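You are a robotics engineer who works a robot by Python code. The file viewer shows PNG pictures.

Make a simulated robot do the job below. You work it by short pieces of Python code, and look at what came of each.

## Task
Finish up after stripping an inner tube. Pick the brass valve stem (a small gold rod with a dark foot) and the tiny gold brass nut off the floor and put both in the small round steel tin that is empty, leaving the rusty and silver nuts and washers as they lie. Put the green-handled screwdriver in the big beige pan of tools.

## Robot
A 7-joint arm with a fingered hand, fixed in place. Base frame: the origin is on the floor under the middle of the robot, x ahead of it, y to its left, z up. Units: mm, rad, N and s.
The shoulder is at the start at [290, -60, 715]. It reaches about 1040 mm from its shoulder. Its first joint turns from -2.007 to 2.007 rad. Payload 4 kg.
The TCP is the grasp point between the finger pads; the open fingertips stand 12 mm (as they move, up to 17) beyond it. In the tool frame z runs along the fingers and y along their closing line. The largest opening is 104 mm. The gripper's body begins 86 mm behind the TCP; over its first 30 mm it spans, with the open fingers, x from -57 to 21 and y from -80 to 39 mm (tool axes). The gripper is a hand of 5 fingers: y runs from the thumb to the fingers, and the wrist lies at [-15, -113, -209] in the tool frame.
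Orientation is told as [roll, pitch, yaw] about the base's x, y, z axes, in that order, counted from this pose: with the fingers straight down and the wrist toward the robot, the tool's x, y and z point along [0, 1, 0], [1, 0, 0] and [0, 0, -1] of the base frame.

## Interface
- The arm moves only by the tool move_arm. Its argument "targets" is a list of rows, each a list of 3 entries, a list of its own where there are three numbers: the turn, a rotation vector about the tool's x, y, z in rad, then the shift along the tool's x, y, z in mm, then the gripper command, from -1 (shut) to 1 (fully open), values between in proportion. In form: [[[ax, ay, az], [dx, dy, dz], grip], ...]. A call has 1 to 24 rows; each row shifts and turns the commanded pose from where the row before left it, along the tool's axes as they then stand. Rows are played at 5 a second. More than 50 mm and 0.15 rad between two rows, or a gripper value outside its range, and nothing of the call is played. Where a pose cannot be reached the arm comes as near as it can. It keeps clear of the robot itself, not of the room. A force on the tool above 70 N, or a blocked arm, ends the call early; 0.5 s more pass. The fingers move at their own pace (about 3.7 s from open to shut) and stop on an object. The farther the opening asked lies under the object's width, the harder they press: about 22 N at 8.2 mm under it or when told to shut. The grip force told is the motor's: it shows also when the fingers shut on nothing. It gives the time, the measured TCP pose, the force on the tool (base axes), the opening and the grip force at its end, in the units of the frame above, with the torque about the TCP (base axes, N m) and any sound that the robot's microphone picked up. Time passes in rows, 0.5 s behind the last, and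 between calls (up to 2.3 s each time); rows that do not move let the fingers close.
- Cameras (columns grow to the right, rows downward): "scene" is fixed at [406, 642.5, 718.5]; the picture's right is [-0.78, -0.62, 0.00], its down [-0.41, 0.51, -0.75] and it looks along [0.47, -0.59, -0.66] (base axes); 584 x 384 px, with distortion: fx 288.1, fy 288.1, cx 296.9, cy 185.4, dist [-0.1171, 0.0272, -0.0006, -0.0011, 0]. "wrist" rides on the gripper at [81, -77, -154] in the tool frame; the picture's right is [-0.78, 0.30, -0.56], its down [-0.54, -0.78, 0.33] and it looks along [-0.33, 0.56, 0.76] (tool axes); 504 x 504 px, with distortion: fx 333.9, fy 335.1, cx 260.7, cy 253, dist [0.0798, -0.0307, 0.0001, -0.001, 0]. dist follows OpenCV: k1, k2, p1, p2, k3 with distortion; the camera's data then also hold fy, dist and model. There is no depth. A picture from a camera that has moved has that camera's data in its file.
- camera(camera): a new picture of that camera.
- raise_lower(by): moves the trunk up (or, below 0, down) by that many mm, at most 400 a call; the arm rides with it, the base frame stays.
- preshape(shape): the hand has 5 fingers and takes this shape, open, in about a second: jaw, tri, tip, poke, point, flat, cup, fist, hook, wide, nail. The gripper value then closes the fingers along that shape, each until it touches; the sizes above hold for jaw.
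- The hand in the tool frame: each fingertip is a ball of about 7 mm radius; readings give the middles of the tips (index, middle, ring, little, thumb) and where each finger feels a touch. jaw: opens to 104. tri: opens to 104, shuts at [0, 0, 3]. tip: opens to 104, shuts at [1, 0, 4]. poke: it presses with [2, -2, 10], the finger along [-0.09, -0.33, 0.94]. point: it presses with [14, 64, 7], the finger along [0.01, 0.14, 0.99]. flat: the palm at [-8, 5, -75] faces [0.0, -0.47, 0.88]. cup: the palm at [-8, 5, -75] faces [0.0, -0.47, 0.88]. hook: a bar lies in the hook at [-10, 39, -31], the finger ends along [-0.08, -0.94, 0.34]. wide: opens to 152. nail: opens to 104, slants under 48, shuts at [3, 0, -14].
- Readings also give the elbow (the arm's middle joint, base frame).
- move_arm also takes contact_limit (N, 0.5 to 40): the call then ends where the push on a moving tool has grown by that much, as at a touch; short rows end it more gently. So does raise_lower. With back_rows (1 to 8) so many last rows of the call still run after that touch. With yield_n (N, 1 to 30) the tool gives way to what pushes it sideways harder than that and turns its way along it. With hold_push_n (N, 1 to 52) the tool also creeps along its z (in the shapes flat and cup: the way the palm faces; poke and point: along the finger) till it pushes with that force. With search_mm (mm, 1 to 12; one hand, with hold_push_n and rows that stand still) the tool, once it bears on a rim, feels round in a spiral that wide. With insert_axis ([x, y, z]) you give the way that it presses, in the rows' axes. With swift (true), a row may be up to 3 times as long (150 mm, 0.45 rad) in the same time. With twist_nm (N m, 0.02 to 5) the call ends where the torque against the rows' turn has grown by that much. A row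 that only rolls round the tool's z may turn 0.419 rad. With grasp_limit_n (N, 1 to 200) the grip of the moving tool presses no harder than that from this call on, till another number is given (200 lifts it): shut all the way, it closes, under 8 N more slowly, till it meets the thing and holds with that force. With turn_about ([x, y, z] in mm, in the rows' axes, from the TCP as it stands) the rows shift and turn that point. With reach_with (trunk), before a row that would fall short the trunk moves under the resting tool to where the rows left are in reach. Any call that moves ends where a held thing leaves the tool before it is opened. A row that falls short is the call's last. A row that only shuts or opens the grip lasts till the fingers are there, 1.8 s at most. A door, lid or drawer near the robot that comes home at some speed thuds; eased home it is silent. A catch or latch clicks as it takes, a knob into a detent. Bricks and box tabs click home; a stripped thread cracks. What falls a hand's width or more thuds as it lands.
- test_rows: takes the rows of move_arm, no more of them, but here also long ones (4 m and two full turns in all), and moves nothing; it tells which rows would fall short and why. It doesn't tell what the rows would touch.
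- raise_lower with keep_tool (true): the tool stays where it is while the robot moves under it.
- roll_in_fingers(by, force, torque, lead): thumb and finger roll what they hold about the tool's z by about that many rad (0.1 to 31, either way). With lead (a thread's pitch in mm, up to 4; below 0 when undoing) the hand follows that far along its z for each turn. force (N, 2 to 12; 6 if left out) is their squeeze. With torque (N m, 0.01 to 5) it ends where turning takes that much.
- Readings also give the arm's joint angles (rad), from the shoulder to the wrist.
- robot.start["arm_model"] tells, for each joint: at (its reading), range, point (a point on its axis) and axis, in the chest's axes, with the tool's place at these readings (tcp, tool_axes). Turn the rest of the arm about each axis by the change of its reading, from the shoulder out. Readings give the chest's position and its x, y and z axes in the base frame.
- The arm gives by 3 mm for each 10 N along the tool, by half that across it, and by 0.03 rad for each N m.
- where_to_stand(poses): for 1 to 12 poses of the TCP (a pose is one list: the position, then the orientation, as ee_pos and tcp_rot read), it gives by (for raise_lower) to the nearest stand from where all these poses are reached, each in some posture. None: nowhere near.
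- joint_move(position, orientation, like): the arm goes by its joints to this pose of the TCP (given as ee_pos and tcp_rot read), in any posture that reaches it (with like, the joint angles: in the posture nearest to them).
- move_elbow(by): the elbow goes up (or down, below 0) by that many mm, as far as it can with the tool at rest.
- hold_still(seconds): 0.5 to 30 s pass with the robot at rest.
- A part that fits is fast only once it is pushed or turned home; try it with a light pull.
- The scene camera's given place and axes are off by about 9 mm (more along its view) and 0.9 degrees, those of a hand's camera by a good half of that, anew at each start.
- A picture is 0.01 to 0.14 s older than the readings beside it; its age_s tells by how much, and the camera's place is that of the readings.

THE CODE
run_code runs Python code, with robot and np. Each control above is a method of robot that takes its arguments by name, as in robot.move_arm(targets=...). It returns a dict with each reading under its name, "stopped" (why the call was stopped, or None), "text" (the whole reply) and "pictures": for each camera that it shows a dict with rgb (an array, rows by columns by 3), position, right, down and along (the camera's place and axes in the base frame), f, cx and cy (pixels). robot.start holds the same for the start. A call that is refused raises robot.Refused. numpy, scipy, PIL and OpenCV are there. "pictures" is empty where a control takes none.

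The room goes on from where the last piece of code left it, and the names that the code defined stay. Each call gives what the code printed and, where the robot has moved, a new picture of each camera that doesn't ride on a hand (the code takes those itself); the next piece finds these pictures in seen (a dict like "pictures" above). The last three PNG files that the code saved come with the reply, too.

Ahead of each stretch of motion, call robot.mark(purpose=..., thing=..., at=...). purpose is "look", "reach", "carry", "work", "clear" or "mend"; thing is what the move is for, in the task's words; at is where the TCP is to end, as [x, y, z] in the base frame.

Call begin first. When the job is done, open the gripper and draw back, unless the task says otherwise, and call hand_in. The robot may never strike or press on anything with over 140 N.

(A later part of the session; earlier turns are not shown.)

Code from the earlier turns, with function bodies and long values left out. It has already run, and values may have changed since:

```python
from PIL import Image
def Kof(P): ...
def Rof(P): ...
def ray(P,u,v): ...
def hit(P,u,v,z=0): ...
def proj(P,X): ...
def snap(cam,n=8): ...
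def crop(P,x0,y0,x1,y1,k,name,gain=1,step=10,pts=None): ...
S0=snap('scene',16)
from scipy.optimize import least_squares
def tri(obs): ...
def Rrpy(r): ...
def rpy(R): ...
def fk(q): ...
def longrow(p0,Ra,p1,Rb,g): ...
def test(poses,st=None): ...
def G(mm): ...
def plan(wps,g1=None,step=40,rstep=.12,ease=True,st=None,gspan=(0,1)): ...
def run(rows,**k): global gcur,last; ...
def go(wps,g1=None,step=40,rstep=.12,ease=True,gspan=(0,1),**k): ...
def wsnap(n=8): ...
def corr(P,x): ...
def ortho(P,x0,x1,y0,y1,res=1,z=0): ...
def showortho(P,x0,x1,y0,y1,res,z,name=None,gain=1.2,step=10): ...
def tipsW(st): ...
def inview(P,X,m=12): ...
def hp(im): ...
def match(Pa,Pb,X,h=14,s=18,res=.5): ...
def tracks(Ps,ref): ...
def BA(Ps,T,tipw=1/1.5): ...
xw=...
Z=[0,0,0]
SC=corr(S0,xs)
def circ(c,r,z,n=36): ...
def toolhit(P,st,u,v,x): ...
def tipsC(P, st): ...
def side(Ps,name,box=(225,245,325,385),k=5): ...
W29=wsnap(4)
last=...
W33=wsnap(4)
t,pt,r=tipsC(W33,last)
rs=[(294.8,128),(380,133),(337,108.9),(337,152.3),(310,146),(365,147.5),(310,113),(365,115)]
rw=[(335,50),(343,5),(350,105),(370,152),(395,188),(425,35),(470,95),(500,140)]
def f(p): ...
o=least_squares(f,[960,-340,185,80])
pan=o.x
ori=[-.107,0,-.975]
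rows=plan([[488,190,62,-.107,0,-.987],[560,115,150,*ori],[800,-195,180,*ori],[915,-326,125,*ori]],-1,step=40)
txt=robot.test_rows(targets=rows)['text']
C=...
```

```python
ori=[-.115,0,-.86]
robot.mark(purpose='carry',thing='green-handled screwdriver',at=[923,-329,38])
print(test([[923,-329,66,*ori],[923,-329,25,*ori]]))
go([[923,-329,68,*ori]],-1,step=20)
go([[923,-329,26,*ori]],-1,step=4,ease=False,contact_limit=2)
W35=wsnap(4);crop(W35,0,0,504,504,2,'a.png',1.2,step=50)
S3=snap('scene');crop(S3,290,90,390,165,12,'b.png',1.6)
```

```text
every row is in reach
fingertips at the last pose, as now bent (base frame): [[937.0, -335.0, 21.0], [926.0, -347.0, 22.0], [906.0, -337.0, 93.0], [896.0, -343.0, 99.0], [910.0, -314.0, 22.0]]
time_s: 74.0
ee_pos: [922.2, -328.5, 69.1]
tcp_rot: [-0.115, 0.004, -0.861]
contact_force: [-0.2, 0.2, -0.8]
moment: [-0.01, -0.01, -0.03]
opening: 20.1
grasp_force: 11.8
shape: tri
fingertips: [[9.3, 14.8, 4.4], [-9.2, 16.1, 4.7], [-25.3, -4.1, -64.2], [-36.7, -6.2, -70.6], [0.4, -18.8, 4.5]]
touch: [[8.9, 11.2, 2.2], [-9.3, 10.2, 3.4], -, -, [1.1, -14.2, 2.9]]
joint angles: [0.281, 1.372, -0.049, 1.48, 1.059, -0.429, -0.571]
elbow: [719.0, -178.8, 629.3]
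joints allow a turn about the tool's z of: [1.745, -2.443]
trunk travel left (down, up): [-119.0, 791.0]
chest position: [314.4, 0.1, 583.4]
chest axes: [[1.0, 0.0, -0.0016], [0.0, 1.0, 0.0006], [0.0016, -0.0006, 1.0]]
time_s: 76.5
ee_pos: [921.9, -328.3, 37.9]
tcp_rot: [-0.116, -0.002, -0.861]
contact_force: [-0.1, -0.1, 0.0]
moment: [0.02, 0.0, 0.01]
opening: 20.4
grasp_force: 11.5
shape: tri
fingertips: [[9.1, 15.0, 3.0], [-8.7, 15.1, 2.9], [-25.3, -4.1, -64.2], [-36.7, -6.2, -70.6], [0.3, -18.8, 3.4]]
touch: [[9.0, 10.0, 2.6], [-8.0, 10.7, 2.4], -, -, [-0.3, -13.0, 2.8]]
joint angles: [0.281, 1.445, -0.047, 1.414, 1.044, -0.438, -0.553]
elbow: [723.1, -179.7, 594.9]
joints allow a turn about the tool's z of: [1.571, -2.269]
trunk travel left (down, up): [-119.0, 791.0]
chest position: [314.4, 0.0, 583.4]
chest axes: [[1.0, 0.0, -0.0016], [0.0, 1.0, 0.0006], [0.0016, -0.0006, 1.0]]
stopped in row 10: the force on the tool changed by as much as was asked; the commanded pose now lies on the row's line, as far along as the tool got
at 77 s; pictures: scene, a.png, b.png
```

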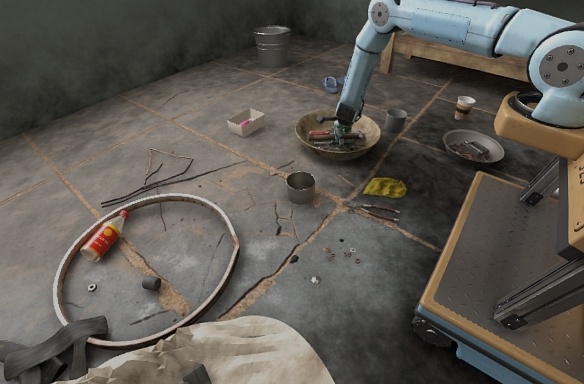

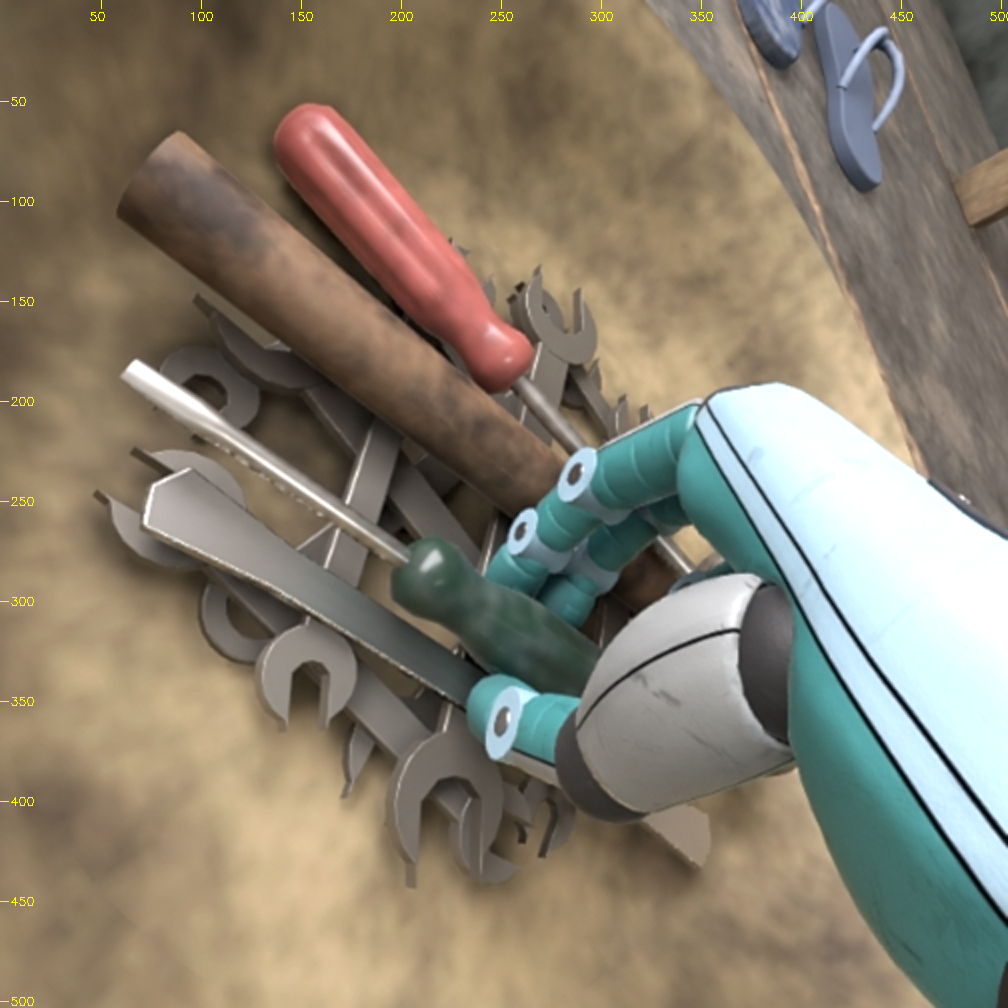

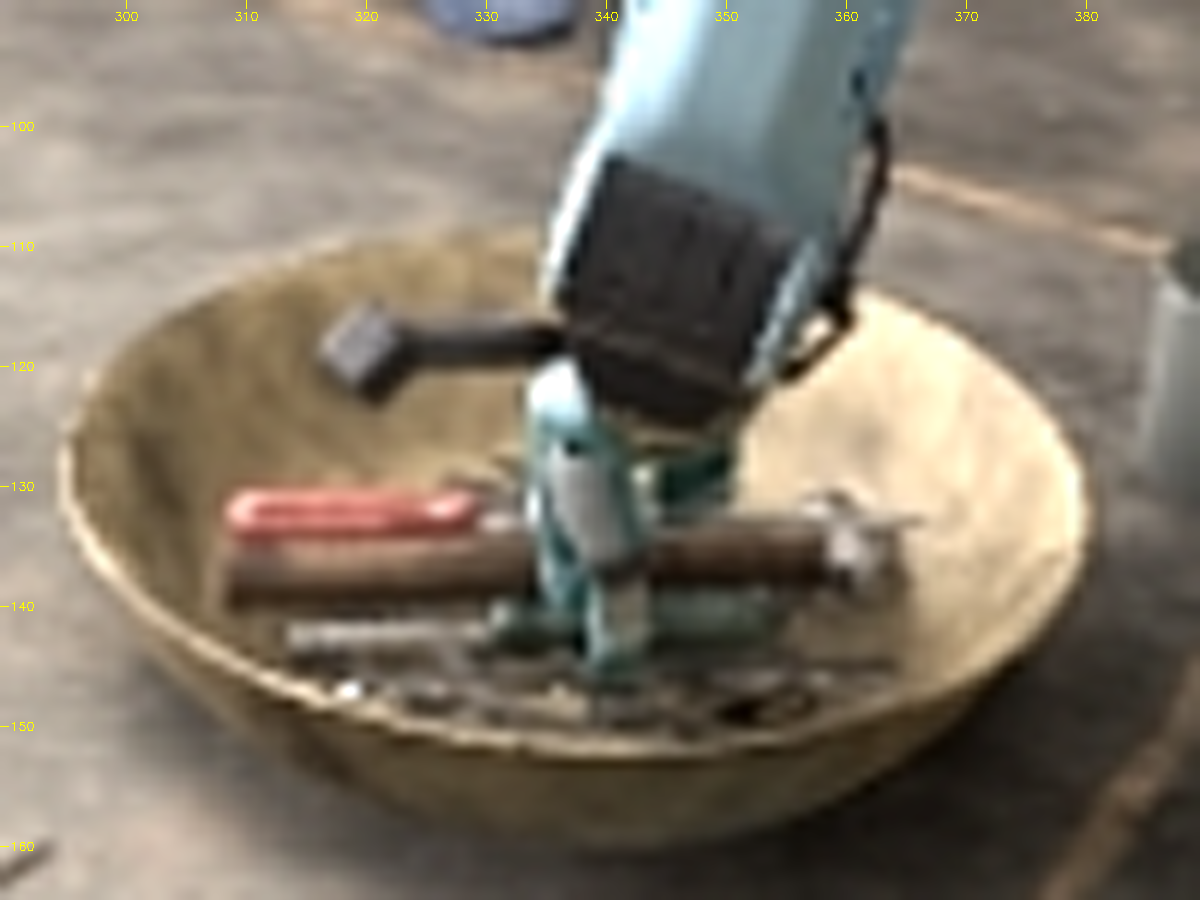

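```python
robot.mark(purpose='clear',thing='green-handled screwdriver',at=[860,-270,230])
run([[Z,Z,G(33)]])
go([[918,-324,90,*ori],[860,-270,230,-.05,0,-.86]],G(80),step=30,gspan=(.3,1))
W36=wsnap(6);crop(W36,0,0,504,504,2,'a.png',1.2,step=50)
S4=snap('scene',12)
crop(S0,220,90,510,310,3,'/tmp/0.jpg',1.3,50);crop(S4,220,90,510,310,3,'/tmp/1.jpg',1.3,50)
Image.fromarray(np.hstack([np.array(Image.open('/tmp/0.jpg')),np.array(Image.open('/tmp/1.jpg'))])).save('b.png')
```

```text
time_s: 78.1
ee_pos: [922.0, -327.6, 37.5]
tcp_rot: [-0.116, -0.004, -0.861]
contact_force: [-0.2, 0.8, 0.6]
mean force: [-0.18, 0.67, 0.04]
moment: [-0.04, 0.0, -0.04]
opening: 33.6
grasp_force: 0.1
shape: tri
fingertips: [[9.6, 23.6, 4.3], [-7.4, 22.4, 2.7], [-25.1, -6.5, -56.7], [-36.6, -9.6, -64.5], [-0.5, -25.4, 4.0]]
touch: [-, [-6.7, 42.7, -2.2], -, -, -]
joint angles: [0.281, 1.443, -0.045, 1.419, 1.04, -0.443, -0.548]
elbow: [723.1, -179.7, 594.9]
joints allow a turn about the tool's z of: [1.571, -2.269]
trunk travel left (down, up): [-119.0, 791.0]
chest position: [314.3, 0.1, 583.4]
chest axes: [[1.0, 0.0, -0.0016], [0.0, 1.0, 0.0006], [0.0016, -0.0006, 1.0]]
time_s: 80.6
ee_pos: [860.1, -271.9, 230.1]
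tcp_rot: [-0.052, 0.002, -0.861]
contact_force: [-0.7, 0.5, -0.3]
moment: [0.02, 0.0, 0.0]
opening: 76.4
grasp_force: 0.0
shape: tri
fingertips: [[8.7, 45.4, 4.9], [-8.8, 46.2, 2.7], [-25.5, -7.1, -54.3], [-36.0, -8.1, -61.5], [-0.1, -46.7, 2.7]]
joint angles: [0.298, 0.944, 0.038, 1.984, 0.916, -0.518, -0.401]
elbow: [664.3, -164.8, 799.2]
joints allow a turn about the tool's z of: [5.411, -4.363]
trunk travel left (down, up): [-119.0, 791.0]
chest position: [314.3, 0.1, 583.3]
chest axes: [[1.0, 0.0, -0.0015], [0.0, 1.0, 0.0005], [0.0015, -0.0005, 1.0]]
at 81 s; pictures: scene, a.png, b.png
```

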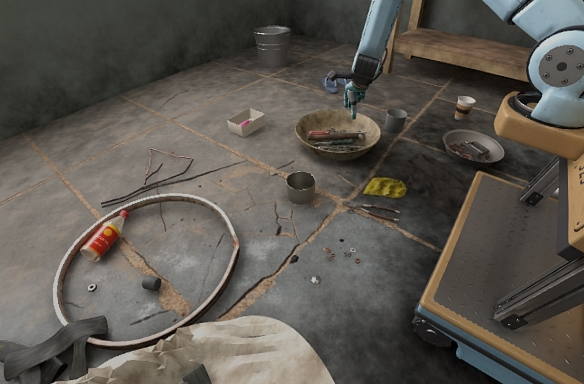

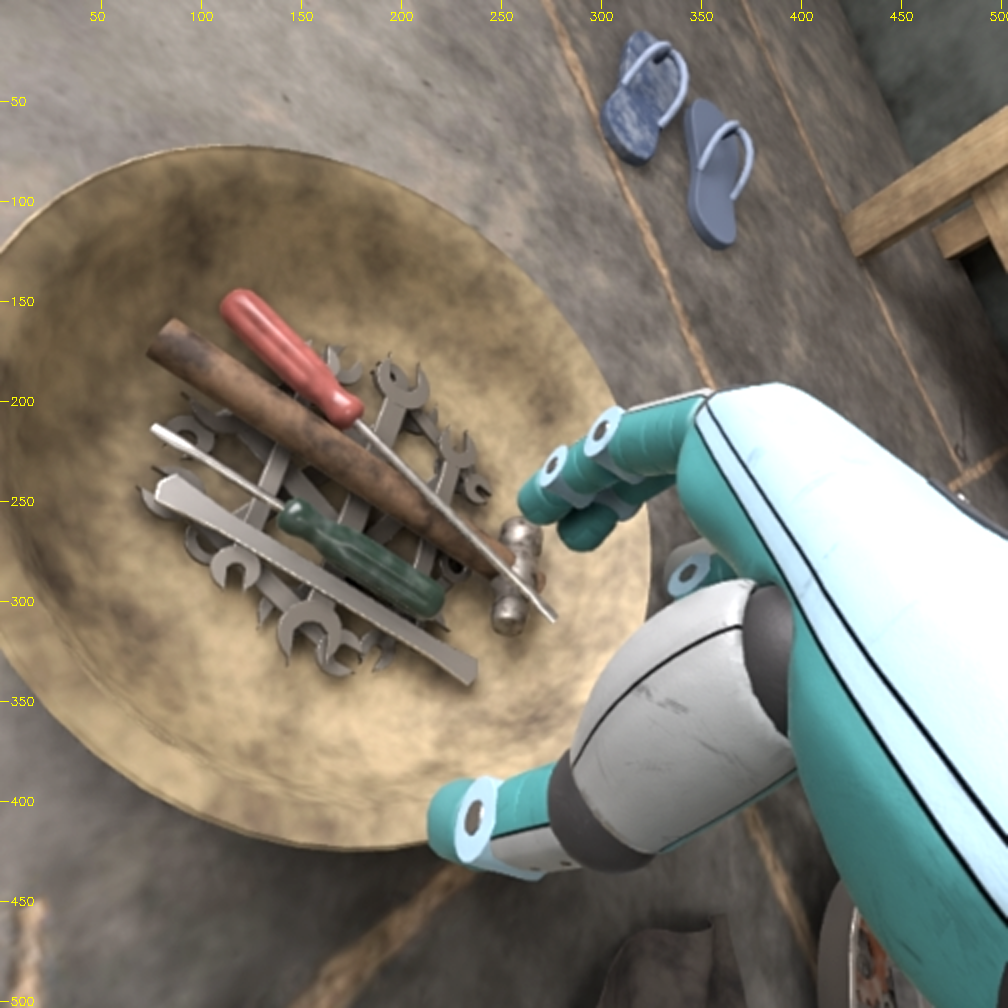

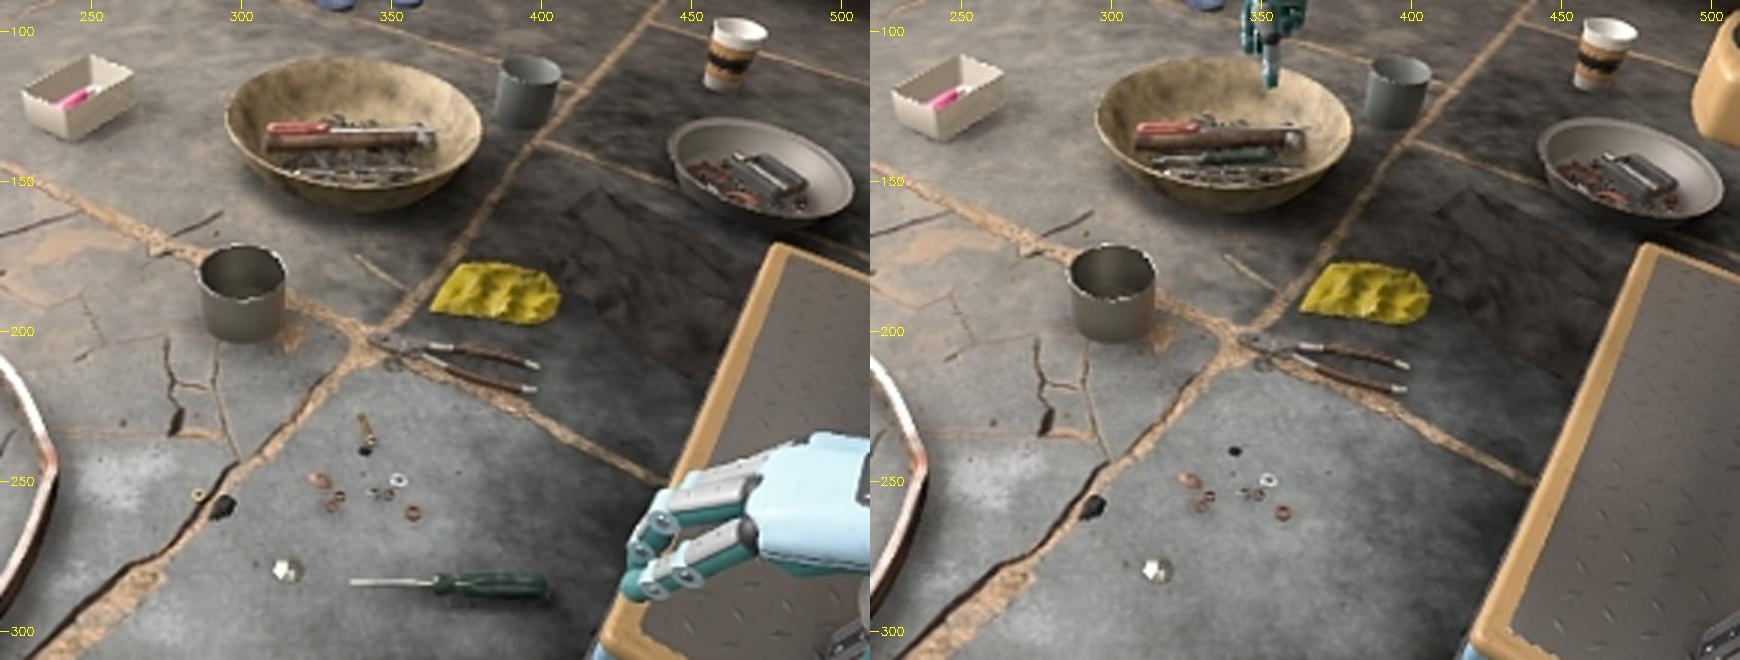

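Request:
hand_in()

```text
Handed in.
```

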